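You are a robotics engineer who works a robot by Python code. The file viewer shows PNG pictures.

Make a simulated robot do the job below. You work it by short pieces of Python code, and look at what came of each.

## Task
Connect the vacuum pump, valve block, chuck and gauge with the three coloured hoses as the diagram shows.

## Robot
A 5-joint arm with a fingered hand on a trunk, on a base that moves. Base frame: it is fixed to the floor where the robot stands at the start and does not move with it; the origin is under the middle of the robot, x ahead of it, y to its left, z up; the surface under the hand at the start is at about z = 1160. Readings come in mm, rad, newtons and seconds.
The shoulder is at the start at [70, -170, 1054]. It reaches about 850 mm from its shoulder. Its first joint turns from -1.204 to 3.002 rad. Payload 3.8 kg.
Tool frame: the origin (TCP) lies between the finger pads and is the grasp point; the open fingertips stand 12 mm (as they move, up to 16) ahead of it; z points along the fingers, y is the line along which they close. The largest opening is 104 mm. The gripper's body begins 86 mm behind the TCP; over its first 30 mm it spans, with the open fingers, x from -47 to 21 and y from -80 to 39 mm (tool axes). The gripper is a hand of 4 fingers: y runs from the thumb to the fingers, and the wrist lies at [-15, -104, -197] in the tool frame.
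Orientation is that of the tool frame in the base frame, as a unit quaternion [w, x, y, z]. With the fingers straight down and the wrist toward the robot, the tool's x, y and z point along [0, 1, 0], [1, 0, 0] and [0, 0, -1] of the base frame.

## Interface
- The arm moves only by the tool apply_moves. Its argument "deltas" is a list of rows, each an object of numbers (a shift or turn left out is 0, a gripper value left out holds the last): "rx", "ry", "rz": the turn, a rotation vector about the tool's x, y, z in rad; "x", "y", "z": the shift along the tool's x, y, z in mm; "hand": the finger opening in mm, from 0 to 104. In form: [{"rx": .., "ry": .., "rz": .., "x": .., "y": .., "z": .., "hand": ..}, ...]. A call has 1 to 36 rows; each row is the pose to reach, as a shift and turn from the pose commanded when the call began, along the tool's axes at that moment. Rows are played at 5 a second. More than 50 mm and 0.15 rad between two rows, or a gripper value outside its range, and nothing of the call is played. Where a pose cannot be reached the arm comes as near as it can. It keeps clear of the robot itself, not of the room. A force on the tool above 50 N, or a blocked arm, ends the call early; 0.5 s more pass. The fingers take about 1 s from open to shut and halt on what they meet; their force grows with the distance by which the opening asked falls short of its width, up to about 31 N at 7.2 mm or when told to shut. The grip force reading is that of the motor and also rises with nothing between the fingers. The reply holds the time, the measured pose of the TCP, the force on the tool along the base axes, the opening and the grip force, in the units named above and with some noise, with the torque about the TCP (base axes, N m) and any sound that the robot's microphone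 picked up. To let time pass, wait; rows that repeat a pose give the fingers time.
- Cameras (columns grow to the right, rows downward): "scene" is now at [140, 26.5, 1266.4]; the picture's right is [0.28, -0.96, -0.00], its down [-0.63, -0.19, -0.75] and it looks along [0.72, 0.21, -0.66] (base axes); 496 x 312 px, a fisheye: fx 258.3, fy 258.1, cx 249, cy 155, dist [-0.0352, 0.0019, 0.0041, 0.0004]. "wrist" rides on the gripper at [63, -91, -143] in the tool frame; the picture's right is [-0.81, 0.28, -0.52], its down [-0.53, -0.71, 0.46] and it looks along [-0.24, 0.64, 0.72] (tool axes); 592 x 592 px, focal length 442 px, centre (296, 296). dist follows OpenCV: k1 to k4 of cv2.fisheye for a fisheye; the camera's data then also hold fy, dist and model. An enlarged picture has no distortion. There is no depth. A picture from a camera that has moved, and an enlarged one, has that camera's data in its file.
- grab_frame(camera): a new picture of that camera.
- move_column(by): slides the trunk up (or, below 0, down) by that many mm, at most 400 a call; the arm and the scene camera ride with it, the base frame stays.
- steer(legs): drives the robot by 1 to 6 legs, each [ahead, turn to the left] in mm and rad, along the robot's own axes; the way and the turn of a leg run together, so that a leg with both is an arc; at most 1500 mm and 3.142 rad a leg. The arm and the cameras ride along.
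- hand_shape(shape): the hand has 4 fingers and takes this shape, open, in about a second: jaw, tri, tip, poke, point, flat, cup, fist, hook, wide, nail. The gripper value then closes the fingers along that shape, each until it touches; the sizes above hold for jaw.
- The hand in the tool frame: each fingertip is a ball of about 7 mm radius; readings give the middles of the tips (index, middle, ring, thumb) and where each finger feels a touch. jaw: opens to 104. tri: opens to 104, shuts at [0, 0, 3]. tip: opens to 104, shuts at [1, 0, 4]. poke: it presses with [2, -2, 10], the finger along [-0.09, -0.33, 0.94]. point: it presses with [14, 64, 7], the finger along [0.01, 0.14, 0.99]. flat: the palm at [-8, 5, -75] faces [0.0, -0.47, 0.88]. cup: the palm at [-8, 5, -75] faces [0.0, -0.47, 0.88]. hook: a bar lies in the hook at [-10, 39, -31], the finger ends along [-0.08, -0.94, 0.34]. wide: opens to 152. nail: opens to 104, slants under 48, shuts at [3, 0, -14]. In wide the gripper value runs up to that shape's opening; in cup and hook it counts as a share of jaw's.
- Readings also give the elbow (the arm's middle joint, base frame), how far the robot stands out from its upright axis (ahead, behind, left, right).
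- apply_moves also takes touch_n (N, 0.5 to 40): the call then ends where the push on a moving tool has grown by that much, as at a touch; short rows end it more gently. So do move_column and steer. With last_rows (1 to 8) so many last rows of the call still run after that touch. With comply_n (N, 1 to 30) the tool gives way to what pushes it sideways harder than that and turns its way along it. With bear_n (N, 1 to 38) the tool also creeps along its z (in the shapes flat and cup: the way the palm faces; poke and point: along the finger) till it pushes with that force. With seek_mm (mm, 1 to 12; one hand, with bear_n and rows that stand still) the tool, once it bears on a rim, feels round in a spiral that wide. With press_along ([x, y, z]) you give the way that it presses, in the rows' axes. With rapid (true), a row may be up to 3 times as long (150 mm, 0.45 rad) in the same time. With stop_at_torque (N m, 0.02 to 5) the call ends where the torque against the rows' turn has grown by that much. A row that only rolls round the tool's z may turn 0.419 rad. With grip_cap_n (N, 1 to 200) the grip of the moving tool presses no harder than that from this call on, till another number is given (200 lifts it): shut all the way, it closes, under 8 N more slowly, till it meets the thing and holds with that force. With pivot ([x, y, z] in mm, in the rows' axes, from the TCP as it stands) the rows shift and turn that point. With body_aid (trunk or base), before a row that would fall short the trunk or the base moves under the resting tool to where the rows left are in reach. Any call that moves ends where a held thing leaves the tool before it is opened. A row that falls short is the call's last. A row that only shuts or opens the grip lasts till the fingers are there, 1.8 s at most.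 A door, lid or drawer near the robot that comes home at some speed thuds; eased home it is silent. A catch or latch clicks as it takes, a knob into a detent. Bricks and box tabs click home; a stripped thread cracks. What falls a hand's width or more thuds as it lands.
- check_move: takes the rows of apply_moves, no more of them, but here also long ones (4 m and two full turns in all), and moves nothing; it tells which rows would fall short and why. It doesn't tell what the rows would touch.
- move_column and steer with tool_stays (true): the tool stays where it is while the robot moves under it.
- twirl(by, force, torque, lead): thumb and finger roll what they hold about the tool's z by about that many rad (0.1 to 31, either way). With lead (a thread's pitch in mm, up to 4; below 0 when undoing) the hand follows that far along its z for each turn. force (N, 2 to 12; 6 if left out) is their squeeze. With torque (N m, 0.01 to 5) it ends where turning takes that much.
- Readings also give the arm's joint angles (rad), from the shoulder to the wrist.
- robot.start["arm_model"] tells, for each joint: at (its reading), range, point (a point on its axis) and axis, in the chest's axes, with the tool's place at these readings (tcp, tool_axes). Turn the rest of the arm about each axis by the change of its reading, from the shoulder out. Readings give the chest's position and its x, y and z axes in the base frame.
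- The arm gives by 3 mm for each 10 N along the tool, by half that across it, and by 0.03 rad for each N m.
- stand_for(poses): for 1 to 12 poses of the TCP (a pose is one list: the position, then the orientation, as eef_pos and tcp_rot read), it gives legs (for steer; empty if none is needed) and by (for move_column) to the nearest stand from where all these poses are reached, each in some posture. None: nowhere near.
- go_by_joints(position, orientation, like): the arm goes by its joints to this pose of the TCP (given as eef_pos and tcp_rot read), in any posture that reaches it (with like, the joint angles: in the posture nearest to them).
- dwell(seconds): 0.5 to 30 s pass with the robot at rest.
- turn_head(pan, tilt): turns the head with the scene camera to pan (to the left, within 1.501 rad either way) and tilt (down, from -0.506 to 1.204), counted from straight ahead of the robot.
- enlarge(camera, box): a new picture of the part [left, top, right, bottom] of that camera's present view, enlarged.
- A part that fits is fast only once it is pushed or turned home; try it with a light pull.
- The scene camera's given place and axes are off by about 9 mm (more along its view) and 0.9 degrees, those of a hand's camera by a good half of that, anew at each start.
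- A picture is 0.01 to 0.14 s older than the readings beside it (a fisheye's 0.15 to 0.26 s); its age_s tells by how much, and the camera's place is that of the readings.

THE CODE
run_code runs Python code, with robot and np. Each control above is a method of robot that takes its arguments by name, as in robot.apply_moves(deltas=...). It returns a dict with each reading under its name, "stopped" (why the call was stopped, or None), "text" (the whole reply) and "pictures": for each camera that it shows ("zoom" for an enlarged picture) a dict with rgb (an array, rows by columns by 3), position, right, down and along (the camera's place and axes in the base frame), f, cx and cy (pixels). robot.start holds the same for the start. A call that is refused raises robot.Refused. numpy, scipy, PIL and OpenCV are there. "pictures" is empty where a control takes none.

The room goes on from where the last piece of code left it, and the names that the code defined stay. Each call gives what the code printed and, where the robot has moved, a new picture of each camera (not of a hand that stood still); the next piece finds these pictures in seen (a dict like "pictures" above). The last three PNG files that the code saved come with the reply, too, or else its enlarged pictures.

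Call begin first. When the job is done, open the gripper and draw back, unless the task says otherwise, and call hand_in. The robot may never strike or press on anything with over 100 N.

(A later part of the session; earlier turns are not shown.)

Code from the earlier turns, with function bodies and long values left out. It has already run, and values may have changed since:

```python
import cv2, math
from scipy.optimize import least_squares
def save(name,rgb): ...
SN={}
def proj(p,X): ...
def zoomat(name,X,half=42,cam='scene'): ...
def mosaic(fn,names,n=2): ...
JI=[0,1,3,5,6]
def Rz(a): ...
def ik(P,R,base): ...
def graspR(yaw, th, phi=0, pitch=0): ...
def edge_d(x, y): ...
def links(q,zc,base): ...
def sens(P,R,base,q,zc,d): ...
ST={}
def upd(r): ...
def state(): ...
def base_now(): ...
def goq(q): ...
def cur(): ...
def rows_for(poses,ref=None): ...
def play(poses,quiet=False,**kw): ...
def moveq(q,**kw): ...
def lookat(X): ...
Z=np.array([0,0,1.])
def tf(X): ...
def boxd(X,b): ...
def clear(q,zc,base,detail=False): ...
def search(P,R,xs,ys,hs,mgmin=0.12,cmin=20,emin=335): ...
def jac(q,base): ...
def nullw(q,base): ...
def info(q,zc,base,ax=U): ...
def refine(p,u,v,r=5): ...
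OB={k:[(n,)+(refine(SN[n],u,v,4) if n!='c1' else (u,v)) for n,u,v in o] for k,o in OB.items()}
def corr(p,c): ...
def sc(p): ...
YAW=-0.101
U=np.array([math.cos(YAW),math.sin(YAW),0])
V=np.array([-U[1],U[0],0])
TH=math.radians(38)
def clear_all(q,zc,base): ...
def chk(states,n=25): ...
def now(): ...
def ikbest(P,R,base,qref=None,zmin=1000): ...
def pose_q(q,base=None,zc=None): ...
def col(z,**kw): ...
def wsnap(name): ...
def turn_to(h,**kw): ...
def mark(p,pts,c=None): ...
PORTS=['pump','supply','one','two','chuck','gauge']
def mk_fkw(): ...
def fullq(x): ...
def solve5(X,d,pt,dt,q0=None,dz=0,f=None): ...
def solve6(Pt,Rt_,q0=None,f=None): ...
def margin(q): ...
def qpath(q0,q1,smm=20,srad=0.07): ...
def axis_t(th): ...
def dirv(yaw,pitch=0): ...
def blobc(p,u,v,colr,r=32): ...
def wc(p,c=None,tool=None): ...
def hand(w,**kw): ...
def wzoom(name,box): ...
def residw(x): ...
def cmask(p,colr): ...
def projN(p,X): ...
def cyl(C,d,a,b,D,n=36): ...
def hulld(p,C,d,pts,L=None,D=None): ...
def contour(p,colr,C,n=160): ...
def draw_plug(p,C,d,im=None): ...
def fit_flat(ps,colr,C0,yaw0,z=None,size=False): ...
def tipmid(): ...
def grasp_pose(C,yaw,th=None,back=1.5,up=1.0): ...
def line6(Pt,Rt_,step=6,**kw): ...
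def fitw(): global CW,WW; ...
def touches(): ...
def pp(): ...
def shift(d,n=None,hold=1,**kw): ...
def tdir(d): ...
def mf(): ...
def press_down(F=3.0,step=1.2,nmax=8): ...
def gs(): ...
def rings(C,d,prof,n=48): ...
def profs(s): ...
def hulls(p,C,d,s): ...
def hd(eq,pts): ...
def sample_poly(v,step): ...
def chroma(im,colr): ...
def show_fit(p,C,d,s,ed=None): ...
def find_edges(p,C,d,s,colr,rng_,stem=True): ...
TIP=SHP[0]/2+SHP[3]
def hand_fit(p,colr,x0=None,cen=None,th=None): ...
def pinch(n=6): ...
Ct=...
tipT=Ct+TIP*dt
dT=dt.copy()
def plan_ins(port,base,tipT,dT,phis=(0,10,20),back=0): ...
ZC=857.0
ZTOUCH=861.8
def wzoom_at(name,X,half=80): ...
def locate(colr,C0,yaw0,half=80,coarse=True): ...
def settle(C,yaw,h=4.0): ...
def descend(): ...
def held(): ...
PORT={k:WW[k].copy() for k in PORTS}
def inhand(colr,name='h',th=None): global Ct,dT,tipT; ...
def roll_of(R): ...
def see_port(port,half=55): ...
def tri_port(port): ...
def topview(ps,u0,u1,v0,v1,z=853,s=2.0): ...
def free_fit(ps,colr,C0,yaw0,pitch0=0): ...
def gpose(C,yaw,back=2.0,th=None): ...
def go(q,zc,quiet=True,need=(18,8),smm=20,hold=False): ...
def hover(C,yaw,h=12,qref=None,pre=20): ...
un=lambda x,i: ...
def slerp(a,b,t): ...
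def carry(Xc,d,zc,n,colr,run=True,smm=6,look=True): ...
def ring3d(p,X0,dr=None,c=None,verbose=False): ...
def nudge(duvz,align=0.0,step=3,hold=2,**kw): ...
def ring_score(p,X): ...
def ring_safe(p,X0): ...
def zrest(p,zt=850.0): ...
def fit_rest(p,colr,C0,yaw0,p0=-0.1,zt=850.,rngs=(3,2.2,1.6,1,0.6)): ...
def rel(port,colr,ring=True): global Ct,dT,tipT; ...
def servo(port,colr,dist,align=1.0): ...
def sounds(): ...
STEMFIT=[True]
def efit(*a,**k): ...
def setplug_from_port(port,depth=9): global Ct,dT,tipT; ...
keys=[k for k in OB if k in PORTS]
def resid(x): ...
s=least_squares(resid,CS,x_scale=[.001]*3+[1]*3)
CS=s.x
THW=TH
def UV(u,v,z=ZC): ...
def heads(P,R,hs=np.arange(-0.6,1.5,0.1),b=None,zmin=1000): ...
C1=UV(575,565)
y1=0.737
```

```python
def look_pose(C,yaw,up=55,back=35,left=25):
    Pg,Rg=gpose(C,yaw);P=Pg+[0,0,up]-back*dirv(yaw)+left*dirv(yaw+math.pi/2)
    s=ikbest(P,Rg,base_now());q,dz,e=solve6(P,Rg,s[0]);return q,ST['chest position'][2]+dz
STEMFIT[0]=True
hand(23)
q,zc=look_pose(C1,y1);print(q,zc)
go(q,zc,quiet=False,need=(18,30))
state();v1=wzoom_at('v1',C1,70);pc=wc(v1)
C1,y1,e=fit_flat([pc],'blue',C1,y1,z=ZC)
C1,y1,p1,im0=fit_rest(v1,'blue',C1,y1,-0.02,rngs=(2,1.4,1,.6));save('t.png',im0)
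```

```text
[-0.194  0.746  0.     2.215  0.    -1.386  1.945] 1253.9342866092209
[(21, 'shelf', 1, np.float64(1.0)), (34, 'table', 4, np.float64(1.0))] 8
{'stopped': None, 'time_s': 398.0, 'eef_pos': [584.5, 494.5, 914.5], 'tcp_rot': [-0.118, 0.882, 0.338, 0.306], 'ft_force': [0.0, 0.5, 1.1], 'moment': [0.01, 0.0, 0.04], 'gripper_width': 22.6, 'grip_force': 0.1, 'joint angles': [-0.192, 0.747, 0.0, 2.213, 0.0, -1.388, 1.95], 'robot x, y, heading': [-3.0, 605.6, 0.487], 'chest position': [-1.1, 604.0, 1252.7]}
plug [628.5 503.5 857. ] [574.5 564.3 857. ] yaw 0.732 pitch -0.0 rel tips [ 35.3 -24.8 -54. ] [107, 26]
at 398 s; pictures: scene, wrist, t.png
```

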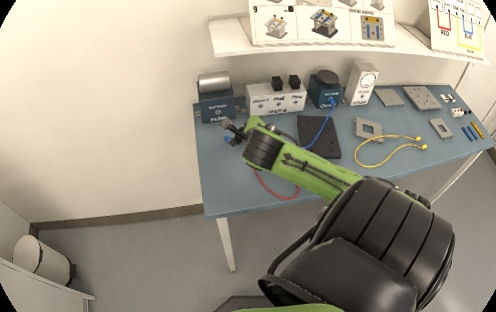

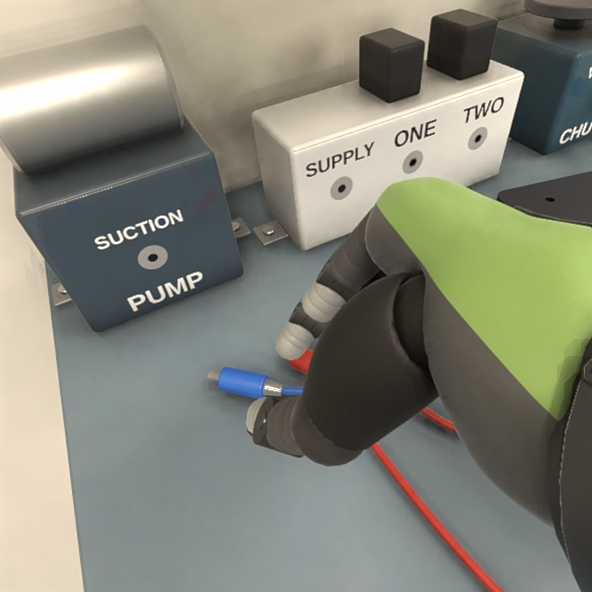

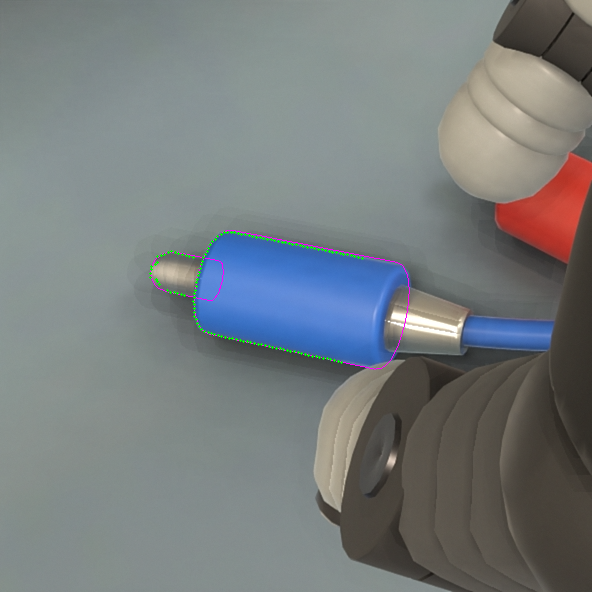

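```python
BACK=3.5
def gpose(C,yaw,back=None,th=None):
    R=graspR(yaw,THW if th is None else th);P=np.array(C)-(BACK if back is None else back)*dirv(yaw)-R@np.array([0.2,0,3.3]);P[2]=ZTOUCH;return P,R
def recentre(colr,C,yaw,p0=-0.02):
    for it in range(3):
        state();v=wzoom_at('v3',C,80);C,yaw,p,im=fit_rest(v,colr,C,yaw,p0,rngs=(2.4,1.6,1,.6))
        P,R=cur();r=Rz(yaw).T@(C-P-R@tipmid());r[0]-=BACK;r[2]=0
        if abs(r[0])<1.3 and abs(r[1])<1.0: break
        assert np.linalg.norm(r)<8
        q,dz,e=solve6(P+Rz(yaw)@r,R);f=mk_fkw();play([f(q)]*3,quiet=True)
        if abs(dz)>1.5: upd(robot.move_column(by=float(dz),touch_n=3))
    return C,yaw,p,im
def take(colr):
    d=ZTOUCH+4-cur()[0][2]
    if d<-1: upd(robot.move_column(by=float(d),touch_n=2.5));state();print(ST['eef_pos'],ST['stopped'],touches(),mf())
    if mf()[2]<1.2: descend()
    im0=wzoom('v4',[190,300,350,460])['rgb']
    if cur()[0][2]>864.0: save('t.png',im0);raise RuntimeError('too high')
    r=upd(robot.apply_moves(deltas=[{'hand':0}]*3,grip_cap_n=8));gs();state()
    upd(robot.move_column(by=10,touch_n=20));held()
    upd(robot.move_column(by=18,touch_n=20));held()
    im1=inhand(colr);print(mf(),ST['eef_pos'],ST['chest position'])
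    return im0,im1
hover(C1,y1,11,pre=15)
C1,y1,p1,im=recentre('blue',C1,y1)
im0,im1=take('blue');mosaic('t.png',[im0,im1])
```

```text
hover q [-0.08  0.68  2.05 -1.32  1.84] 1225 margin 0.46
hover err [ 2.3 -1.1  9.9] [ 0.  -0.1 -0.2] None
plug [628.7 503.1 857. ] [574.7 563.9 857. ] yaw 0.717 pitch -0.2 rel tips [  1.9   1.2 -12.1] [73, 28]
plug [627.8 502.8 857.4] [573.9 563.6 857.4] yaw 0.689 pitch -2.2 rel tips [  2.9  -0.3 -12.9] [74, 28]
[623.1, 498.8, 865.9] None [] [ 0.05 -0.03 -0.09]
[623.5, 498.6, 862.0] [ 0.32 -0.65  3.3 ] ['touch: [[-5.3, 19.1, 11.3], -, -, [-5.2, -20.8, 12.0]]']
w 10.4 F 8.1 [0.2, 11.2, 3.8] [2.3, -13.2, 2.9] ['touch: [[1.2, 5.3, 3.5], -, -, [-0.1, -9.0, 6.5]]'] None
w 8.0 F 4.0 [0.2, 11.2, 3.8] [0.7, -13.1, 3.0] ['touch: [[-0.1, 5.8, 5.5], -, -, [-0.2, -6.8, 3.6]]'] None
w 9.2 F 4.1 [0.2, 11.2, 3.8] [0.7, -13.1, 3.0] ['touch: [[-0.5, 6.7, 5.9], -, -, [-0.2, -7.0, 3.8]]'] None
C [ 1.54 -1.48  6.76] ahead of pinch 2.4 yaw 3.6 pitch -0.4 sd [0.4 0.6] tip [18.96 -2.87 20.56]
[ 0.24 -0.11 -0.47] [624.3, 499.4, 888.2] [-1.7, 604.0, 1237.4]
at 414 s; pictures: scene, wrist, t.png
```

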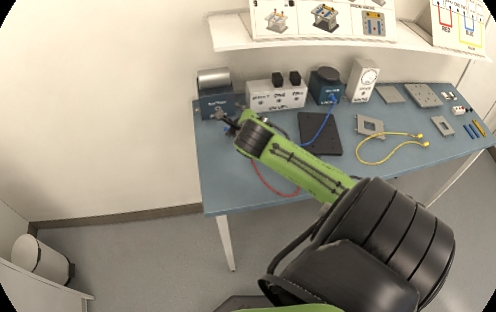

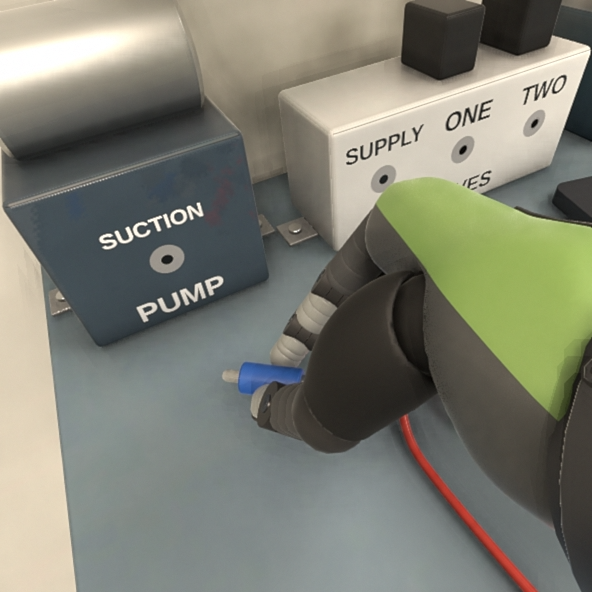

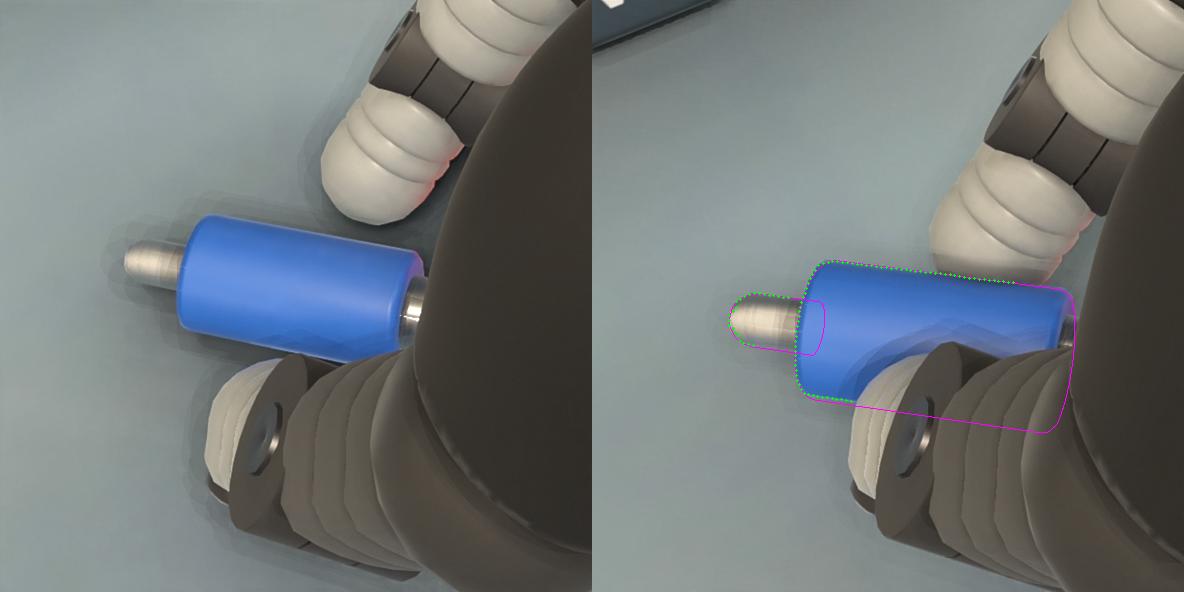

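```python
def ins_zc(port,phi=0,b=None):
    s=plan_ins(port,np.array(base_now()) if b is None else b,Ct+TIP*dT,dT,phis=(phi,));print([(p,q[JI].round(2),round(z),round(m,2)) for p,q,z,m in s]);return s[0][2]
z2=ins_zc('two')
carry(UV(580,470,935),dirv(0.35),1300,4,'blue',run=False)
im=carry(UV(580,470,935),dirv(0.35),1300,4,'blue')
carry(PORT['two']-(TIP+24)*U+[0,0,3],U,z2,6,'blue',run=False)
```

```text
[(0, array([ 0.01,  0.89,  1.6 , -1.58,  2.46]), 1268, np.float64(0.43))]
1 [-0.1   0.72  2.05 -1.38  1.97] 1253 e 0.0 roll 2 (81, 37, 'table', 'table')
2 [-0.11  0.75  2.04 -1.43  2.08] 1269 e 0.0 roll 3 (80, 50, 'shelf', 'table')
3 [-0.12  0.78  2.03 -1.48  2.18] 1284 e 0.0 roll 4 (64, 63, 'shelf', 'table')
4 [-0.13  0.81  2.01 -1.53  2.28] 1300 e 0.0 roll 4 (49, 69, 'shelf', 'valve')
w 9.5 F 3.0 [0.2, 11.2, 3.8] [0.7, -13.1, 3.0] ['touch: [[-0.3, 5.9, 5.3], -, -, [0.6, -6.8, 3.5]]'] None
C [ 1.52 -1.54  6.65] ahead of pinch 2.7 yaw 2.4 pitch -2.0 sd [0.4 0.5] tip [18.57 -2.47 20.95]
w 9.5 F 3.4 [0.2, 11.2, 3.8] [0.7, -13.1, 3.0] ['touch: [[0.5, 5.8, 5.0], -, -, [-0.5, -7.2, 3.6]]'] None
C [ 1.48 -1.4   6.85] ahead of pinch 3.1 yaw 2.3 pitch -1.6 sd [0.4 0.5] tip [18.62 -2.31 21.04]
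w 9.5 F 3.7 [0.2, 11.2, 3.8] [0.7, -13.1, 3.0] ['touch: [[-0.5, 6.3, 5.6], -, -, [-0.1, -7.1, 4.3]]'] None
C [ 1.49 -1.4   6.83] ahead of pinch 2.6 yaw 2.2 pitch -1.5 sd [0.3 0.5] tip [18.67 -2.25 20.98]
w 9.5 F 3.3 [0.2, 11.2, 3.8] [0.7, -13.1, 3.0] ['touch: [[-0.3, 5.5, 5.1], -, -, [-0.7, -6.9, 3.9]]'] None
C [ 1.48 -1.43  6.85] ahead of pinch 3.0 yaw 2.3 pitch -1.3 sd [0.4 0.6] tip [18.69 -2.31 20.96]
1 [-0.14  0.84  1.98 -1.54  2.34] 1293 e 0.0 roll 3 (51, 65, 'shelf', 'valve')
2 [-0.15  0.87  1.94 -1.56  2.39] 1288 e 0.0 roll 2 (52, 61, 'shelf', 'valve')
3 [-0.15  0.89  1.89 -1.57  2.44] 1283 e 0.0 roll 1 (54, 56, 'shelf', 'table')
4 [-0.14  0.91  1.84 -1.59  2.48] 1278 e 0.0 roll 0 (58, 50, 'shelf', 'table')
5 [-0.12  0.93  1.78 -1.6   2.51] 1273 e 0.0 roll -1 (63, 44, 'shelf', 'valve')
6 [-0.11  0.94  1.72 -1.61  2.53] 1268 e 0.0 roll -2 (71, 38, 'shelf', 'valve')
at 431 s; pictures: scene, wrist, 646_zoom.png, 652_zoom.png, 658_zoom.png
```

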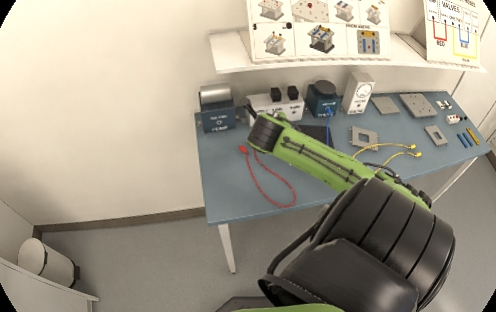

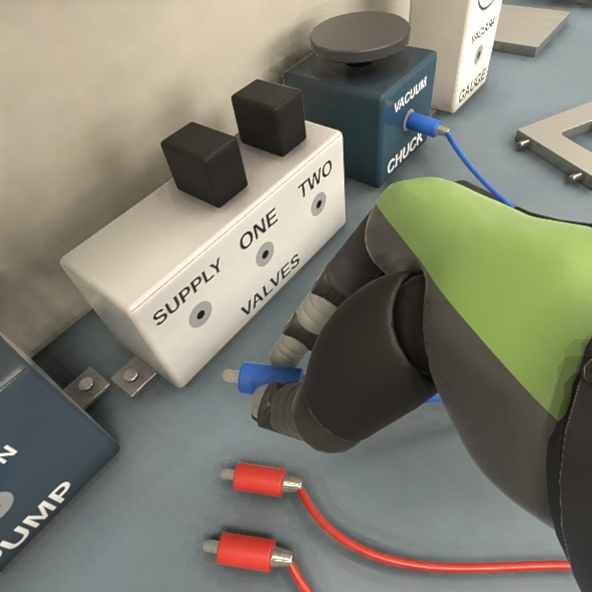

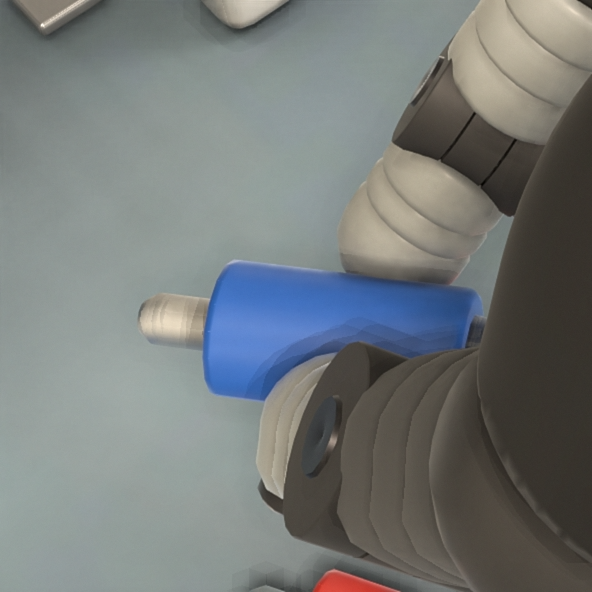

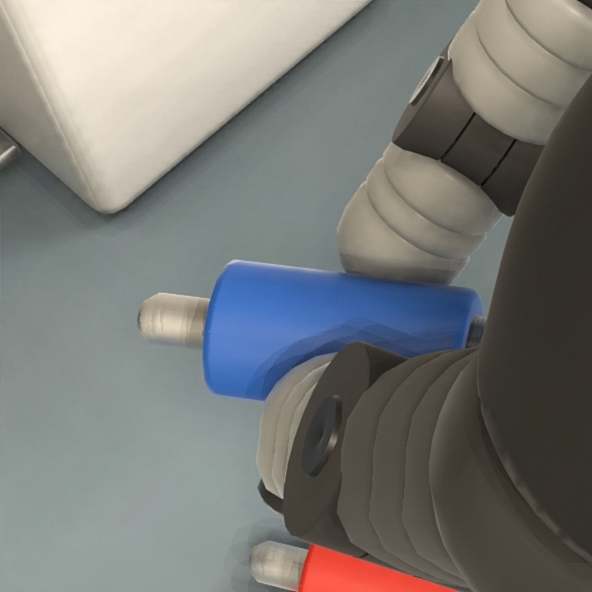

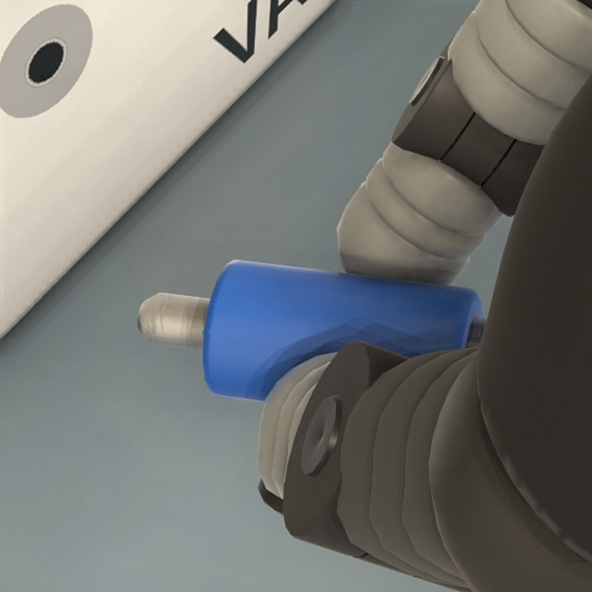

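```python
z2=ST['chest position'][2]
carry(PORT['two']-(TIP+22)*U+[0,0,2],U,z2,5,'blue',run=False)
im=carry(PORT['two']-(TIP+22)*U+[0,0,2],U,z2,5,'blue')
servo('two','blue',11);im1=servo('two','blue',4.5)
e,X,im2,ok=rel('two','blue')
mosaic('t.png',[im1,im2])
```

```text
1 [-0.15  0.84  1.95 -1.52  2.35] 1298 e 0.0 roll 4 (50, 64, 'shelf', 'valve')
2 [-0.15  0.86  1.89 -1.52  2.42] 1298 e 0.0 roll 3 (50, 58, 'shelf', 'valve')
3 [-0.15  0.88  1.82 -1.52  2.48] 1298 e 0.0 roll 2 (53, 51, 'shelf', 'valve')
4 [-0.13  0.89  1.74 -1.52  2.52] 1298 e 0.0 roll 2 (59, 43, 'shelf', 'valve')
5 [-0.11  0.89  1.64 -1.51  2.56] 1298 e 0.0 roll 1 (66, 36, 'shelf', 'valve')
w 9.5 F 3.4 [0.2, 11.2, 3.8] [0.7, -13.1, 3.0] ['touch: [[-0.5, 6.4, 5.6], -, -, [0.0, -7.5, 4.5]]'] None
C [ 1.55 -1.53  6.72] ahead of pinch 2.5 yaw 3.3 pitch -0.1 sd [0.3 0.5] tip [19.04 -2.8  20.45]
w 9.5 F 3.6 [0.2, 11.2, 3.8] [0.7, -13.1, 3.0] ['touch: [[-0.2, 5.9, 4.9], -, -, [0.4, -6.7, 4.3]]'] None
C [ 1.51 -1.54  6.81] ahead of pinch 2.6 yaw 3.4 pitch 0.1 sd [0.3 0.5] tip [19.05 -2.85 20.48]
w 9.5 F 3.6 [0.2, 11.2, 3.8] [0.7, -13.1, 3.0] ['touch: [[0.4, 6.7, 4.4], -, -, [-0.9, -7.5, 4.2]]'] None
C [ 1.56 -1.53  6.75] ahead of pinch 3.1 yaw 3.4 pitch -0.2 sd [0.3 0.5] tip [19.04 -2.83 20.48]
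w 9.5 F 4.0 [0.2, 11.2, 3.8] [0.7, -13.1, 3.0] ['touch: [[0.6, 5.9, 4.7], -, -, [0.5, -7.1, 3.8]]'] None
C [ 1.52 -1.46  6.83] ahead of pinch 2.7 yaw 3.5 pitch -0.1 sd [0.3 0.5] tip [19.01 -2.83 20.54]
w 9.5 F 3.9 [0.2, 11.2, 3.8] [0.7, -13.1, 3.0] ['touch: [[0.1, 6.0, 4.6], -, -, [-0.2, -6.6, 4.2]]'] None
C [ 1.54 -1.45  6.85] ahead of pinch 2.5 yaw 3.5 pitch -0.3 sd [0.3 0.5] tip [18.99 -2.82 20.62]
C [ 1.54 -1.48  6.82] ahead of pinch 2.8 yaw 3.5 pitch -0.0 sd [0.3 0.5] tip [19.05 -2.86 20.5 ]
   port [661.3 327.7 896.8] tip-port [-20.6   0.3   1. ] dir yaw 1.5 pitch 1.4 F [ 0.1  0.1 -0.5] roll 1
w 9.5 F 4.1 [0.2, 11.2, 3.8] [0.7, -13.1, 3.0] ['touch: [[-0.3, 5.9, 4.7], -, -, [0.9, -7.3, 4.0]]'] None
C [ 1.47 -1.32  7.06] ahead of pinch 2.9 yaw 3.6 pitch -0.5 sd [0.4 0.5] tip [18.87 -2.71 20.89]
   port [661.4 327.8 896.2] tip-port [-10.7  -0.1   0.5] dir yaw -0.1 pitch -0.4 F [ 0.2 -0.1 -0. ] roll 2
w 9.5 F 3.8 [0.2, 11.2, 3.8] [0.7, -13.1, 3.0] ['touch: [[-0.2, 6.4, 5.3], -, -, [0.4, -6.8, 4.0]]'] None
C [ 1.47 -1.41  6.84] ahead of pinch 2.7 yaw 3.6 pitch -0.2 sd [0.3 0.5] tip [18.94 -2.81 20.58]
   port [661.9 327.8 895.9] tip-port [-4.8 -0.4 -0.2] dir yaw -0.2 pitch 0.1 F [-0.7 -0.2 -0.2] roll 2
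at 451 s; pictures: scene, wrist, t.png
```

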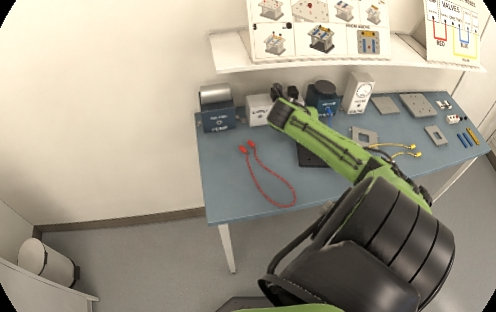

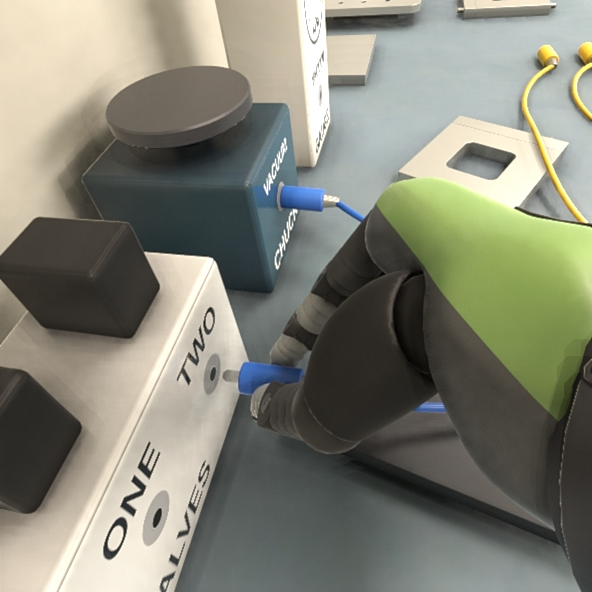

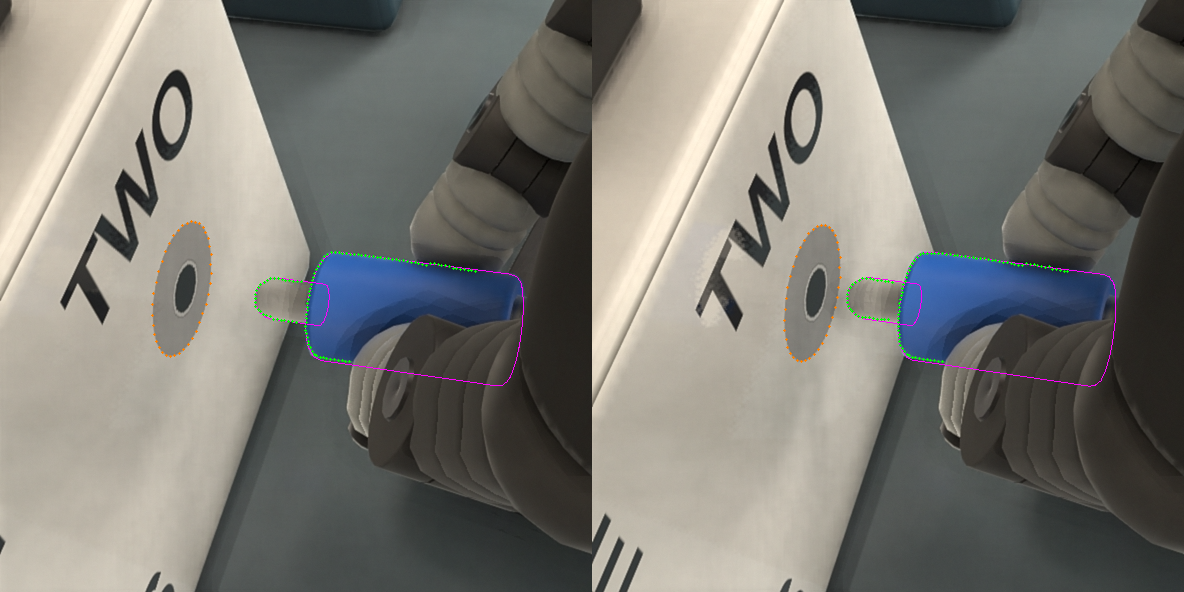

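```python
def enter(port,colr,zb=-0.3):
    servo_e,X,im,ok=rel(port,colr);e=servo_e
    assert ok and np.hypot(e[1],e[2])<3.5 and e[0]<0
    PORT[port]=X
    nudge([-1.2-e[0],-e[1],-e[2]+zb],0,step=1.2);held()
    e,X,im1,ok=rel(port,colr)
    if not ok or np.hypot(e[1],e[2]-zb)>2.2: save('t.png',im1);raise RuntimeError('off')
    PORT[port]=X
    nudge([1.2-e[0],-e[1]*0.7,(-e[2]+zb)*0.7],0,step=1.0);held();print('F',tf(mf()))
    STEMFIT[0]=False
    for i in range(3):
        if tf(mf())[0]<-1.5: break
        nudge([1.5,0,0],0,step=0.8);print('F',tf(mf()));held()
    e,X,im2,ok=rel(port,colr)
    return im1,wzoom('r4',[205,320,305,420])['rgb']
im1,im2=enter('two','blue');mosaic('t.png',[im1,im2])
```

```text
C [ 1.5  -1.52  6.73] ahead of pinch 2.5 yaw 3.6 pitch 0.0 sd [0.3 0.5] tip [19.02 -2.9  20.42]
   port [661.8 327.8 895.9] tip-port [-4.8 -0.3 -0. ] dir yaw -0.2 pitch 0.3 F [0.  0.1 0. ] roll 2
w 9.5 F 3.0 [0.2, 11.2, 3.8] [0.7, -13.1, 3.0] ['touch: [[-0.3, 6.4, 5.0], -, -, [0.0, -7.7, 3.6]]'] None
C [ 1.49 -1.48  6.71] ahead of pinch 2.8 yaw 3.6 pitch -0.0 sd [0.4 0.6] tip [19.   -2.87 20.4 ]
   port [662.3 326.6 897.3] tip-port [-1.4  0.7 -0.4] dir yaw -0.1 pitch 0.4 F [ 0.   0.1 -0.7] roll 3
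w 9.6 F 2.8 [0.2, 11.2, 3.8] [0.7, -13.1, 3.0] ['touch: [[0.0, 7.1, 5.0], -, -, [0.0, -6.7, 3.9]]'] None
F [-0.951 -0.137 -0.49 ]
F [-1.894  0.039  0.   ]
w 9.2 F 4.7 [0.2, 11.2, 3.8] [0.7, -13.1, 3.0] ['touch: [[-0.1, 5.1, 5.3], -, -, [0.1, -7.6, 4.2]]'] None
C [ 0.73 -2.09  6.29] ahead of pinch 1.4 yaw 2.7 pitch -1.3 sd [1.3 1.9] tip [17.95 -3.14 20.37]
   port [662.3 327.5 895.9] tip-port [ 1.3 -0.2 -0.7] dir yaw -0.9 pitch -1.0 F [-2.1  0.3  0.3] roll 3
at 458 s; pictures: scene, wrist, t.png
```

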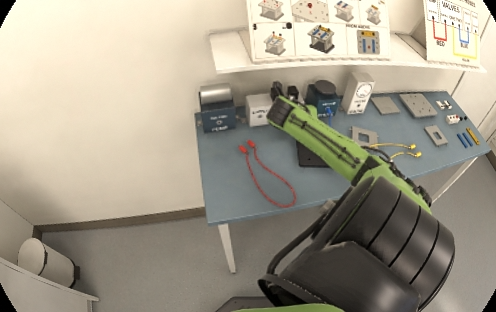

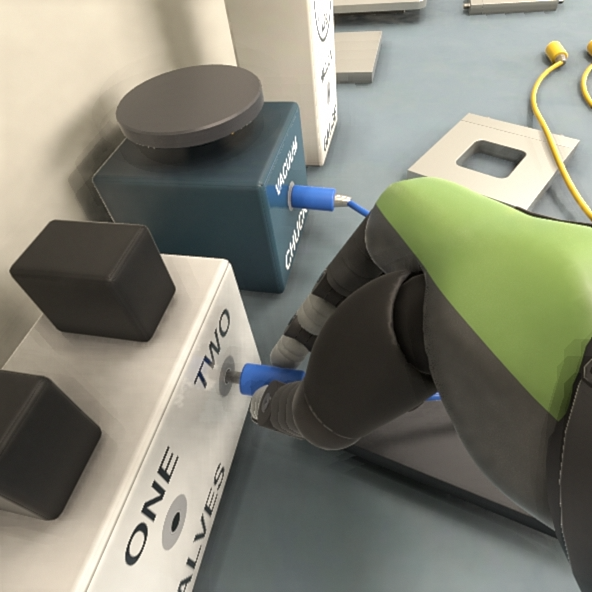

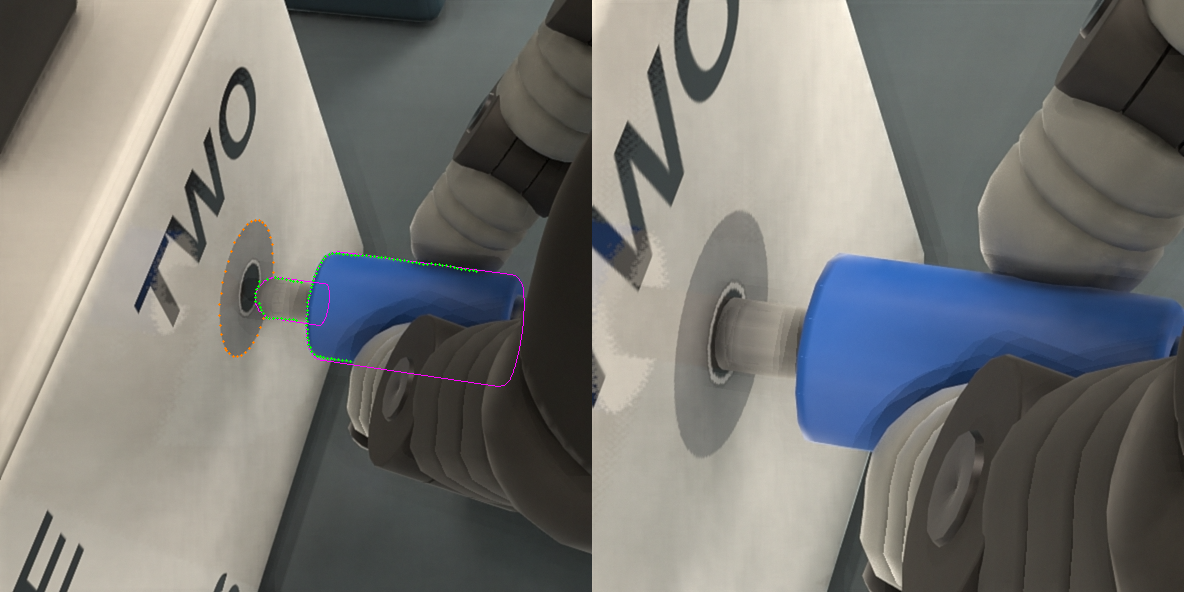

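```python
def push(port,colr,nmax=6,cap=13,fmax=15):
    ims=[];snapped=False
    for i in range(nmax):
        F=tf(mf())
        if F[0]<-3 and ST['grip_force']<cap-2:
            upd(robot.apply_moves(deltas=[{'hand':0}]*2,grip_cap_n=cap));gs()
        P,R=cur();setplug_from_port(port,3)
        r=nudge([1.6,float(np.clip(F[1]*0.15,-.4,.4)),float(np.clip(F[2]*0.12,-.4,.4))],0,step=0.8);s=sounds();F=tf(mf());print('F',F.round(1),s,tf(cur()[0]).round(1),end=' ');held()
        ims.append(wzoom('r4',[205,320,305,420])['rgb'])
        if s: snapped=True;break
        if F[0]<-fmax: break
    return snapped,ims
sn,ims=push('two','blue',6);mosaic('t.png',ims[-4:])
```

```text
F [-2.8  0.3  0.1] [] [636.8 327.1 899.7] w 9.6 F 8.4 [1.4, 10.3, 4.1] [0.0, -12.0, 2.6] ['touch: [[-0.3, 5.6, 5.2], -, -, [0.4, -8.4, 4.4]]'] None
F [-4.2  0.2  0.4] [] [638.3 326.4 899.4] w 9.7 F 7.9 [1.4, 10.3, 4.1] [0.0, -12.0, 2.6] ['touch: [[0.0, 5.9, 4.8], -, -, [0.1, -7.2, 4.0]]'] None
w 9.5 F 13.2 [1.4, 10.3, 4.1] [0.0, -12.0, 2.6] ['touch: [[-0.1, 6.1, 5.0], -, -, [-0.6, -6.8, 4.0]]'] None
F [-5.8  0.1  0.3] [] [639.5 327.1 899.2] w 9.5 F 13.1 [1.4, 10.3, 4.1] [0.0, -12.0, 2.6] ['touch: [[0.3, 6.4, 4.8], -, -, [-1.2, -6.9, 4.0]]'] None
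F [-8.  -0.3  0.3] [] [640.4 327.6 900.4] w 9.5 F 13.2 [1.4, 10.3, 4.1] [0.0, -12.0, 2.6] ['touch: [[-0.4, 6.2, 5.1], -, -, [0.0, -6.6, 3.7]]'] None
F [-4.5 -0.6  5.1] [] [644.  327.2 903.6] w 7.9 F 13.1 [2.6, 6.7, 2.9] [2.8, -6.8, 1.5] ['touch: [[-2.5, 3.9, 8.0], -, -, [-0.9, -5.7, 8.1]]'] None
Traceback (most recent call last):
  File "code95", line 14, in <module>
    sn,ims=push('two','blue',6);mosaic('t.png',ims[-4:])
           ~~~~^^^^^^^^^^^^^^^^
  File "code95", line 9, in push
    r=nudge([1.6,float(np.clip(F[1]*0.15,-.4,.4)),float(np.clip(F[2]*0.12,-.4,.4))],0,step=0.8);s=sounds();F=tf(mf());print('F',F.round(1),s,tf(cur()[0]).round(1),end=' ');held()
                                                                                                                                                                            ~~~~^^
  File "code56", line 5, in held
    if not ok: raise RuntimeError('plug lost?')
               ^^^^^^^^^^^^^^^^^^^^^^^^^^^^^^^^
RuntimeError: plug lost?
at 465 s; pictures: scene, wrist, 714_zoom.png, 717_zoom.png, 719_zoom.png
```

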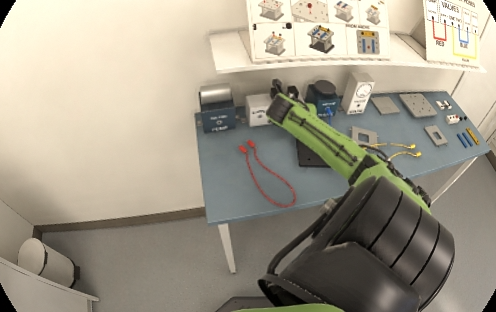

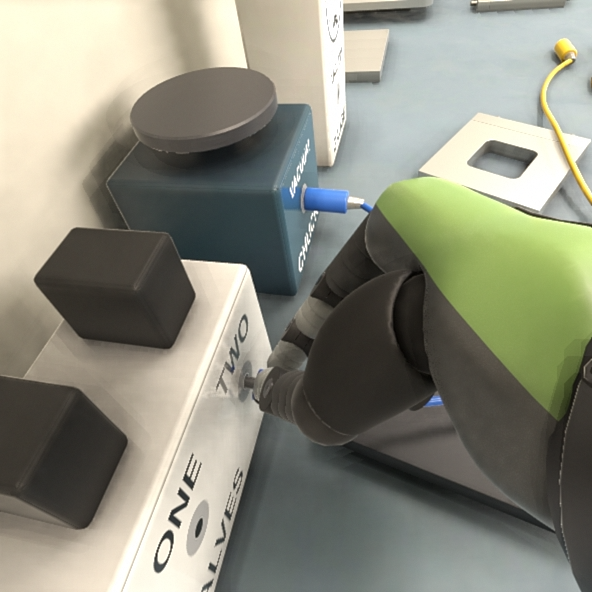

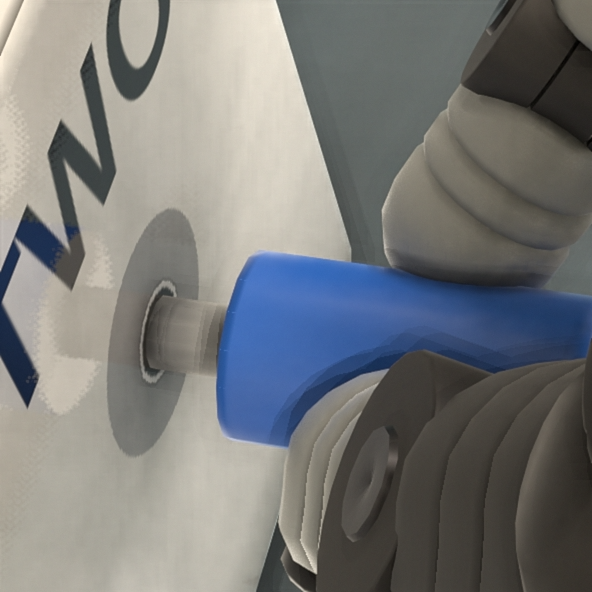

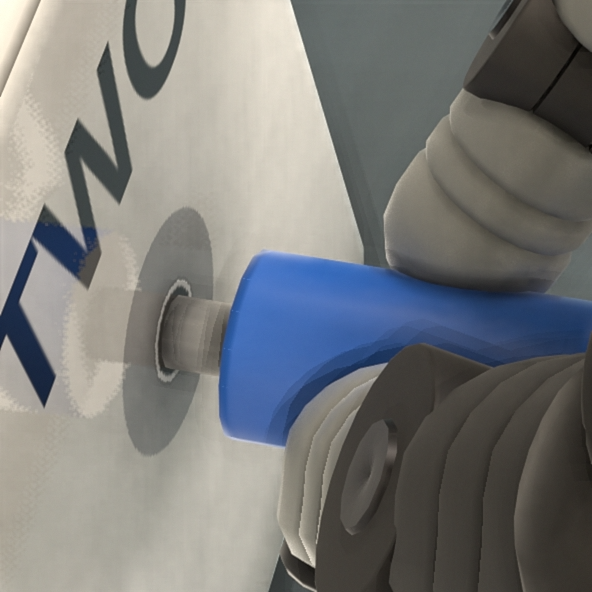

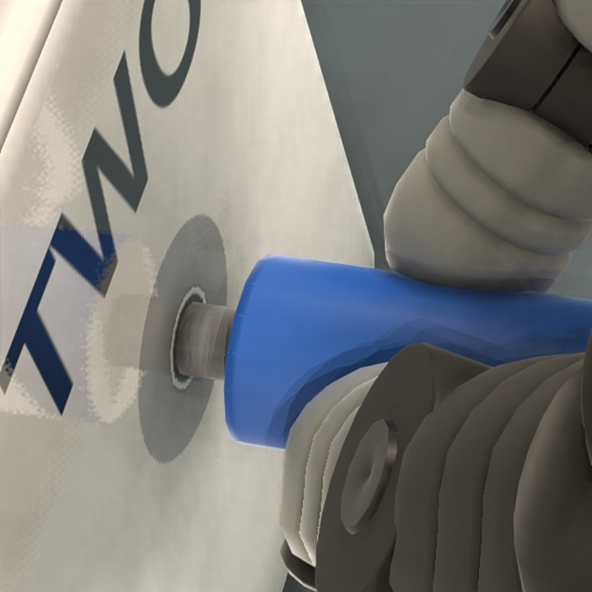

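```python
state();gs();print(tf(mf()),tf(cur()[0]))
a=wzoom('r4',[205,320,305,420])['rgb'];b=wzoom('r5',[190,280,490,580])['rgb'];mosaic('t.png',[a,b])
```

```text
w 8.4 F 13.1 [2.3, 6.6, 1.3] [2.8, -6.8, 1.5] ['touch: [[-1.8, 5.0, 7.6], -, -, [-1.2, -5.1, 7.6]]'] None
[-3.48  -0.574  5.08 ] [644.2   327.121 903.6  ]
at 465 s; pictures: scene, wrist, t.png
```

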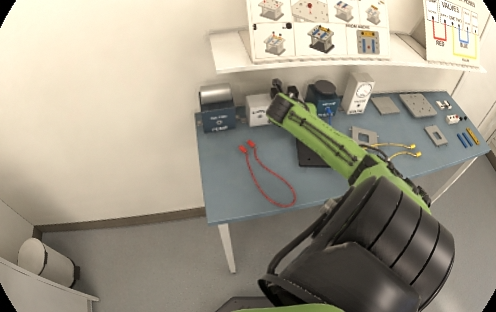

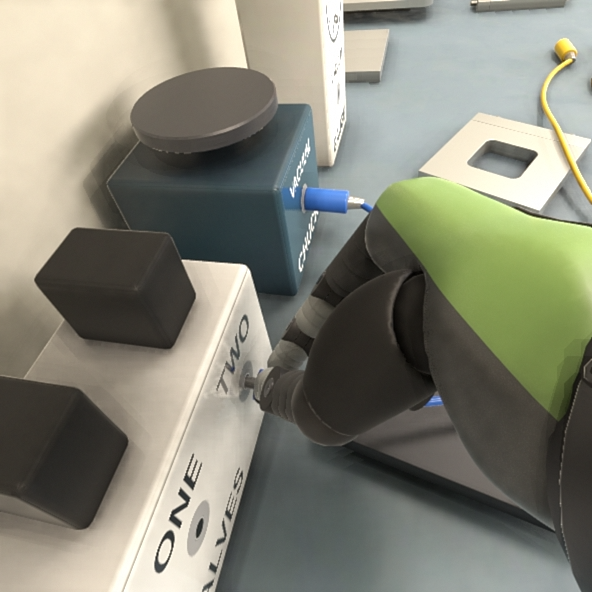

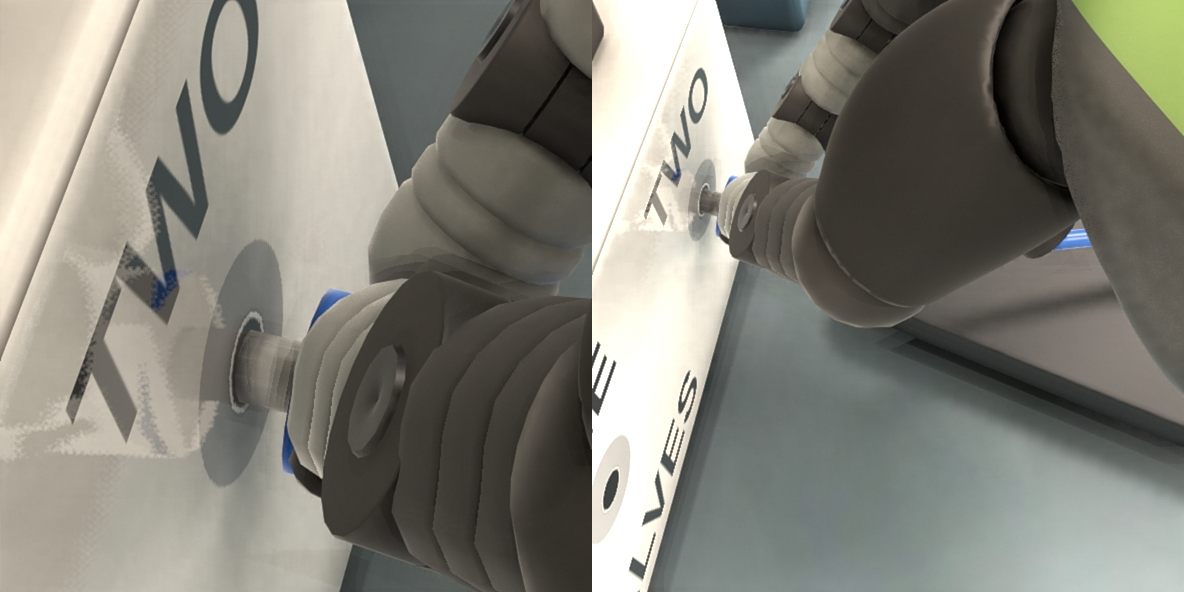

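```python
r=upd(robot.apply_moves(deltas=[{'hand':w} for w in (10,14,18,22,22)],grip_cap_n=8));state();gs();print(tf(mf()),tf(cur()[0]))
a=wzoom('r4',[195,315,315,435])['rgb'];save('t.png',a)
```

```text
w 20.0 F 0.0 [0.7, 17.3, 4.0] [0.3, -19.6, 3.4] [] None
[-0.064 -0.258 -0.09 ] [645.107 326.107 903.8  ]
at 469 s; pictures: scene, wrist, t.png
```

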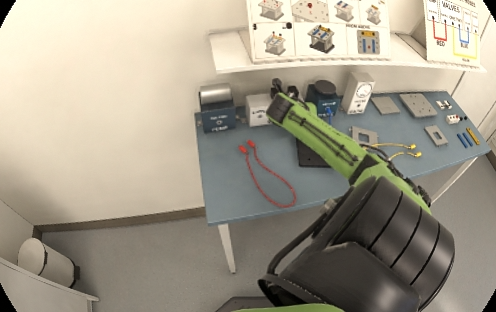

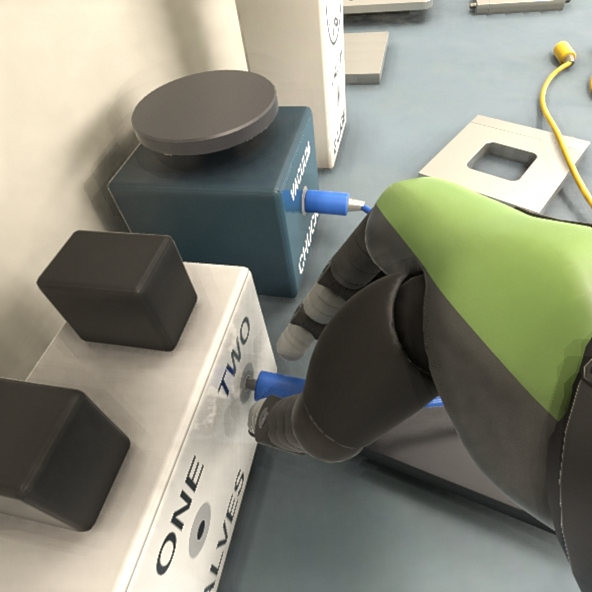

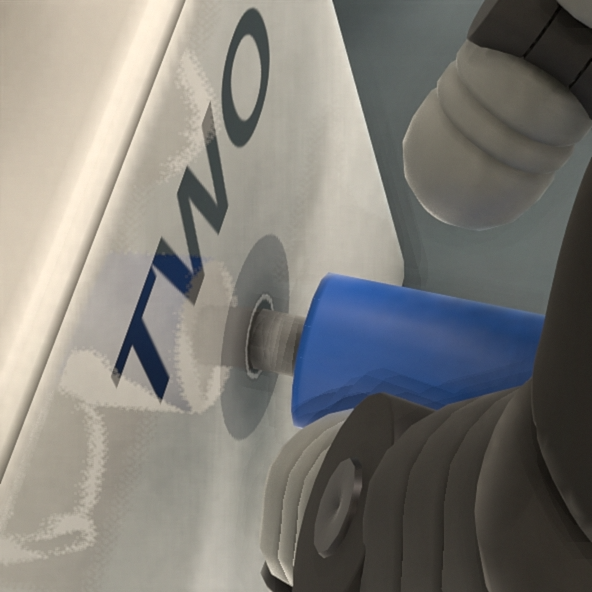

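```python
def port_now(port):
    state();p=wzoom('r',[145,285,325,465]);X,pts,ok=ring_safe(p,PORT[port]);print('ring',ok,len(pts),tf(X).round(1));return X if ok else PORT[port]
def regrip(port,depth,back=4.0,deep=1.0):
    global tipT
    for it in range(4):
        X=port_now(port) if it>0 else PORT[port];P,R=cur();setplug_from_port(port,depth)
        tgt=X+(depth-TIP-back)*U-deep*Z;d=tf(tgt-(P+R@tipmid()));print('regrip err',d.round(1))
        if it>0 and abs(d[0])<1.5 and abs(d[1])<0.9 and abs(d[2])<0.9: break
        assert np.linalg.norm(d)<14
        nudge(d,0,step=1.5,touch_n=3)
    upd(robot.apply_moves(deltas=[{'hand':0}]*3,grip_cap_n=8));state();gs();print(tf(mf()))
PORT['two']=UV(662.2,327.3,895.6)
regrip('two',3.7)
a=wzoom('r4',[195,315,315,435])['rgb'];save('t.png',a)
```

```text
regrip err [-8.2  0.1 -6.7]
ring True 108 [662.8 329.1 897.1]
regrip err [-0.5  0.2  4.7]
ring True 109 [661.1 328.1 896.4]
regrip err [ 0.6 -0.1 -0.3]
w 8.2 F 7.8 [1.0, 10.9, 3.5] [-0.4, -12.1, 2.4] ['touch: [[-0.2, 6.9, 4.8], -, -, [-0.9, -7.1, 3.7]]'] None
[ 0.036 -0.157  0.65 ]
at 476 s; pictures: scene, wrist, t.png
```

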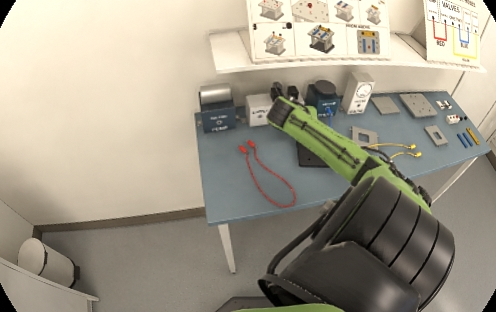

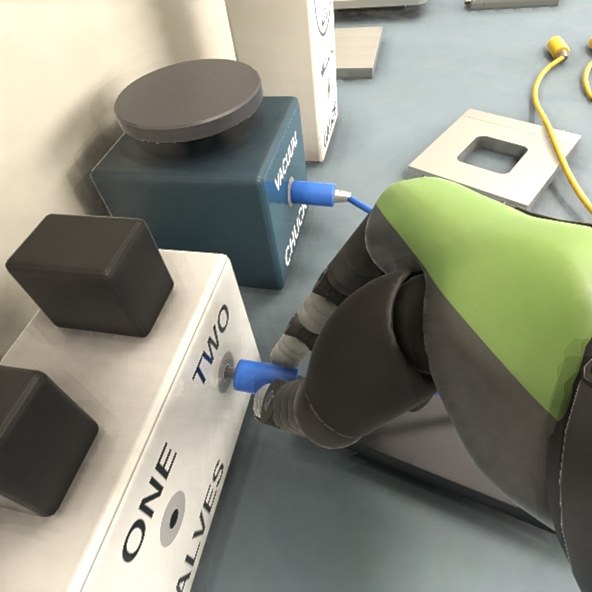

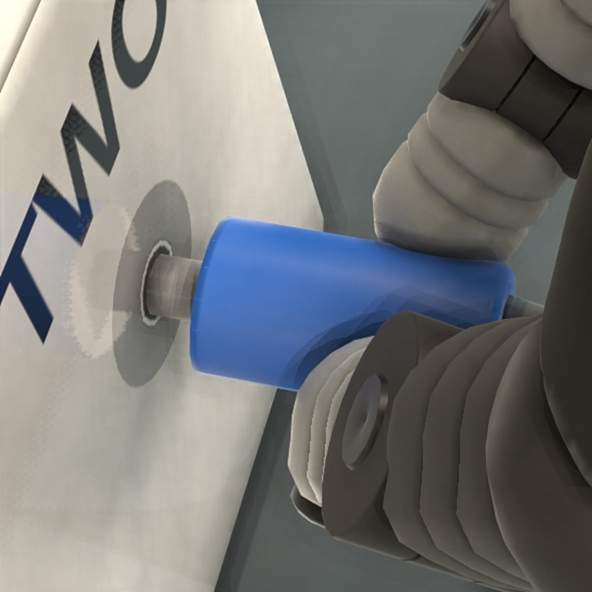

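```python
def pinch_depth(n=4):
    c=pinch(n);R=cur()[1];d=-(R@c)[2];print('pinch',c.round(2),'below TCP %.2f'%d,'world z %.1f'%(cur()[0][2]-d));return d,c
def deepen(port,target=1.4,tol=0.7):
    for it in range(4):
        d,c=pinch_depth()
        if abs(d-target)<tol: return True
        upd(robot.apply_moves(deltas=[{'hand':w} for w in (14,19,21,21)]))
        setplug_from_port(port,4);z0=cur()[0][2];dz=float(np.clip(-(d-target),-4,4))
        nudge([0,0,dz],0,step=1.0);print('  dz asked %.1f got %.1f'%(dz,cur()[0][2]-z0))
        upd(robot.apply_moves(deltas=[{'hand':0}]*3,grip_cap_n=8));state();gs();print(tf(mf()))
    return False
print(deepen('two'))
a=wzoom('r4',[195,315,315,435])['rgb'];save('t.png',a)
```

```text
pinch [-0.79 -0.01  4.55] below TCP 4.06 world z 894.3
  dz asked -2.7 got -2.3
w 9.0 F 8.2 [1.3, 10.9, 3.8] [0.4, -12.0, 2.9] ['touch: [[0.9, 6.8, 3.6], -, -, [0.1, -6.6, 2.7]]'] None
[-0.418 -0.535 -0.02 ]
pinch [0.7  0.05 3.45] below TCP 2.29 world z 893.4
  dz asked -0.9 got -2.2
w 8.1 F 8.5 [1.5, 10.7, 4.1] [-0.6, -13.1, 2.8] ['touch: [[1.5, 6.4, 3.3], -, -, [1.5, -8.3, 2.8]]'] None
[-0.992 -1.025  0.04 ]
pinch [ 1.72 -1.21  2.66] below TCP 0.97 world z 892.6
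True
at 493 s; pictures: scene, wrist, t.png
```

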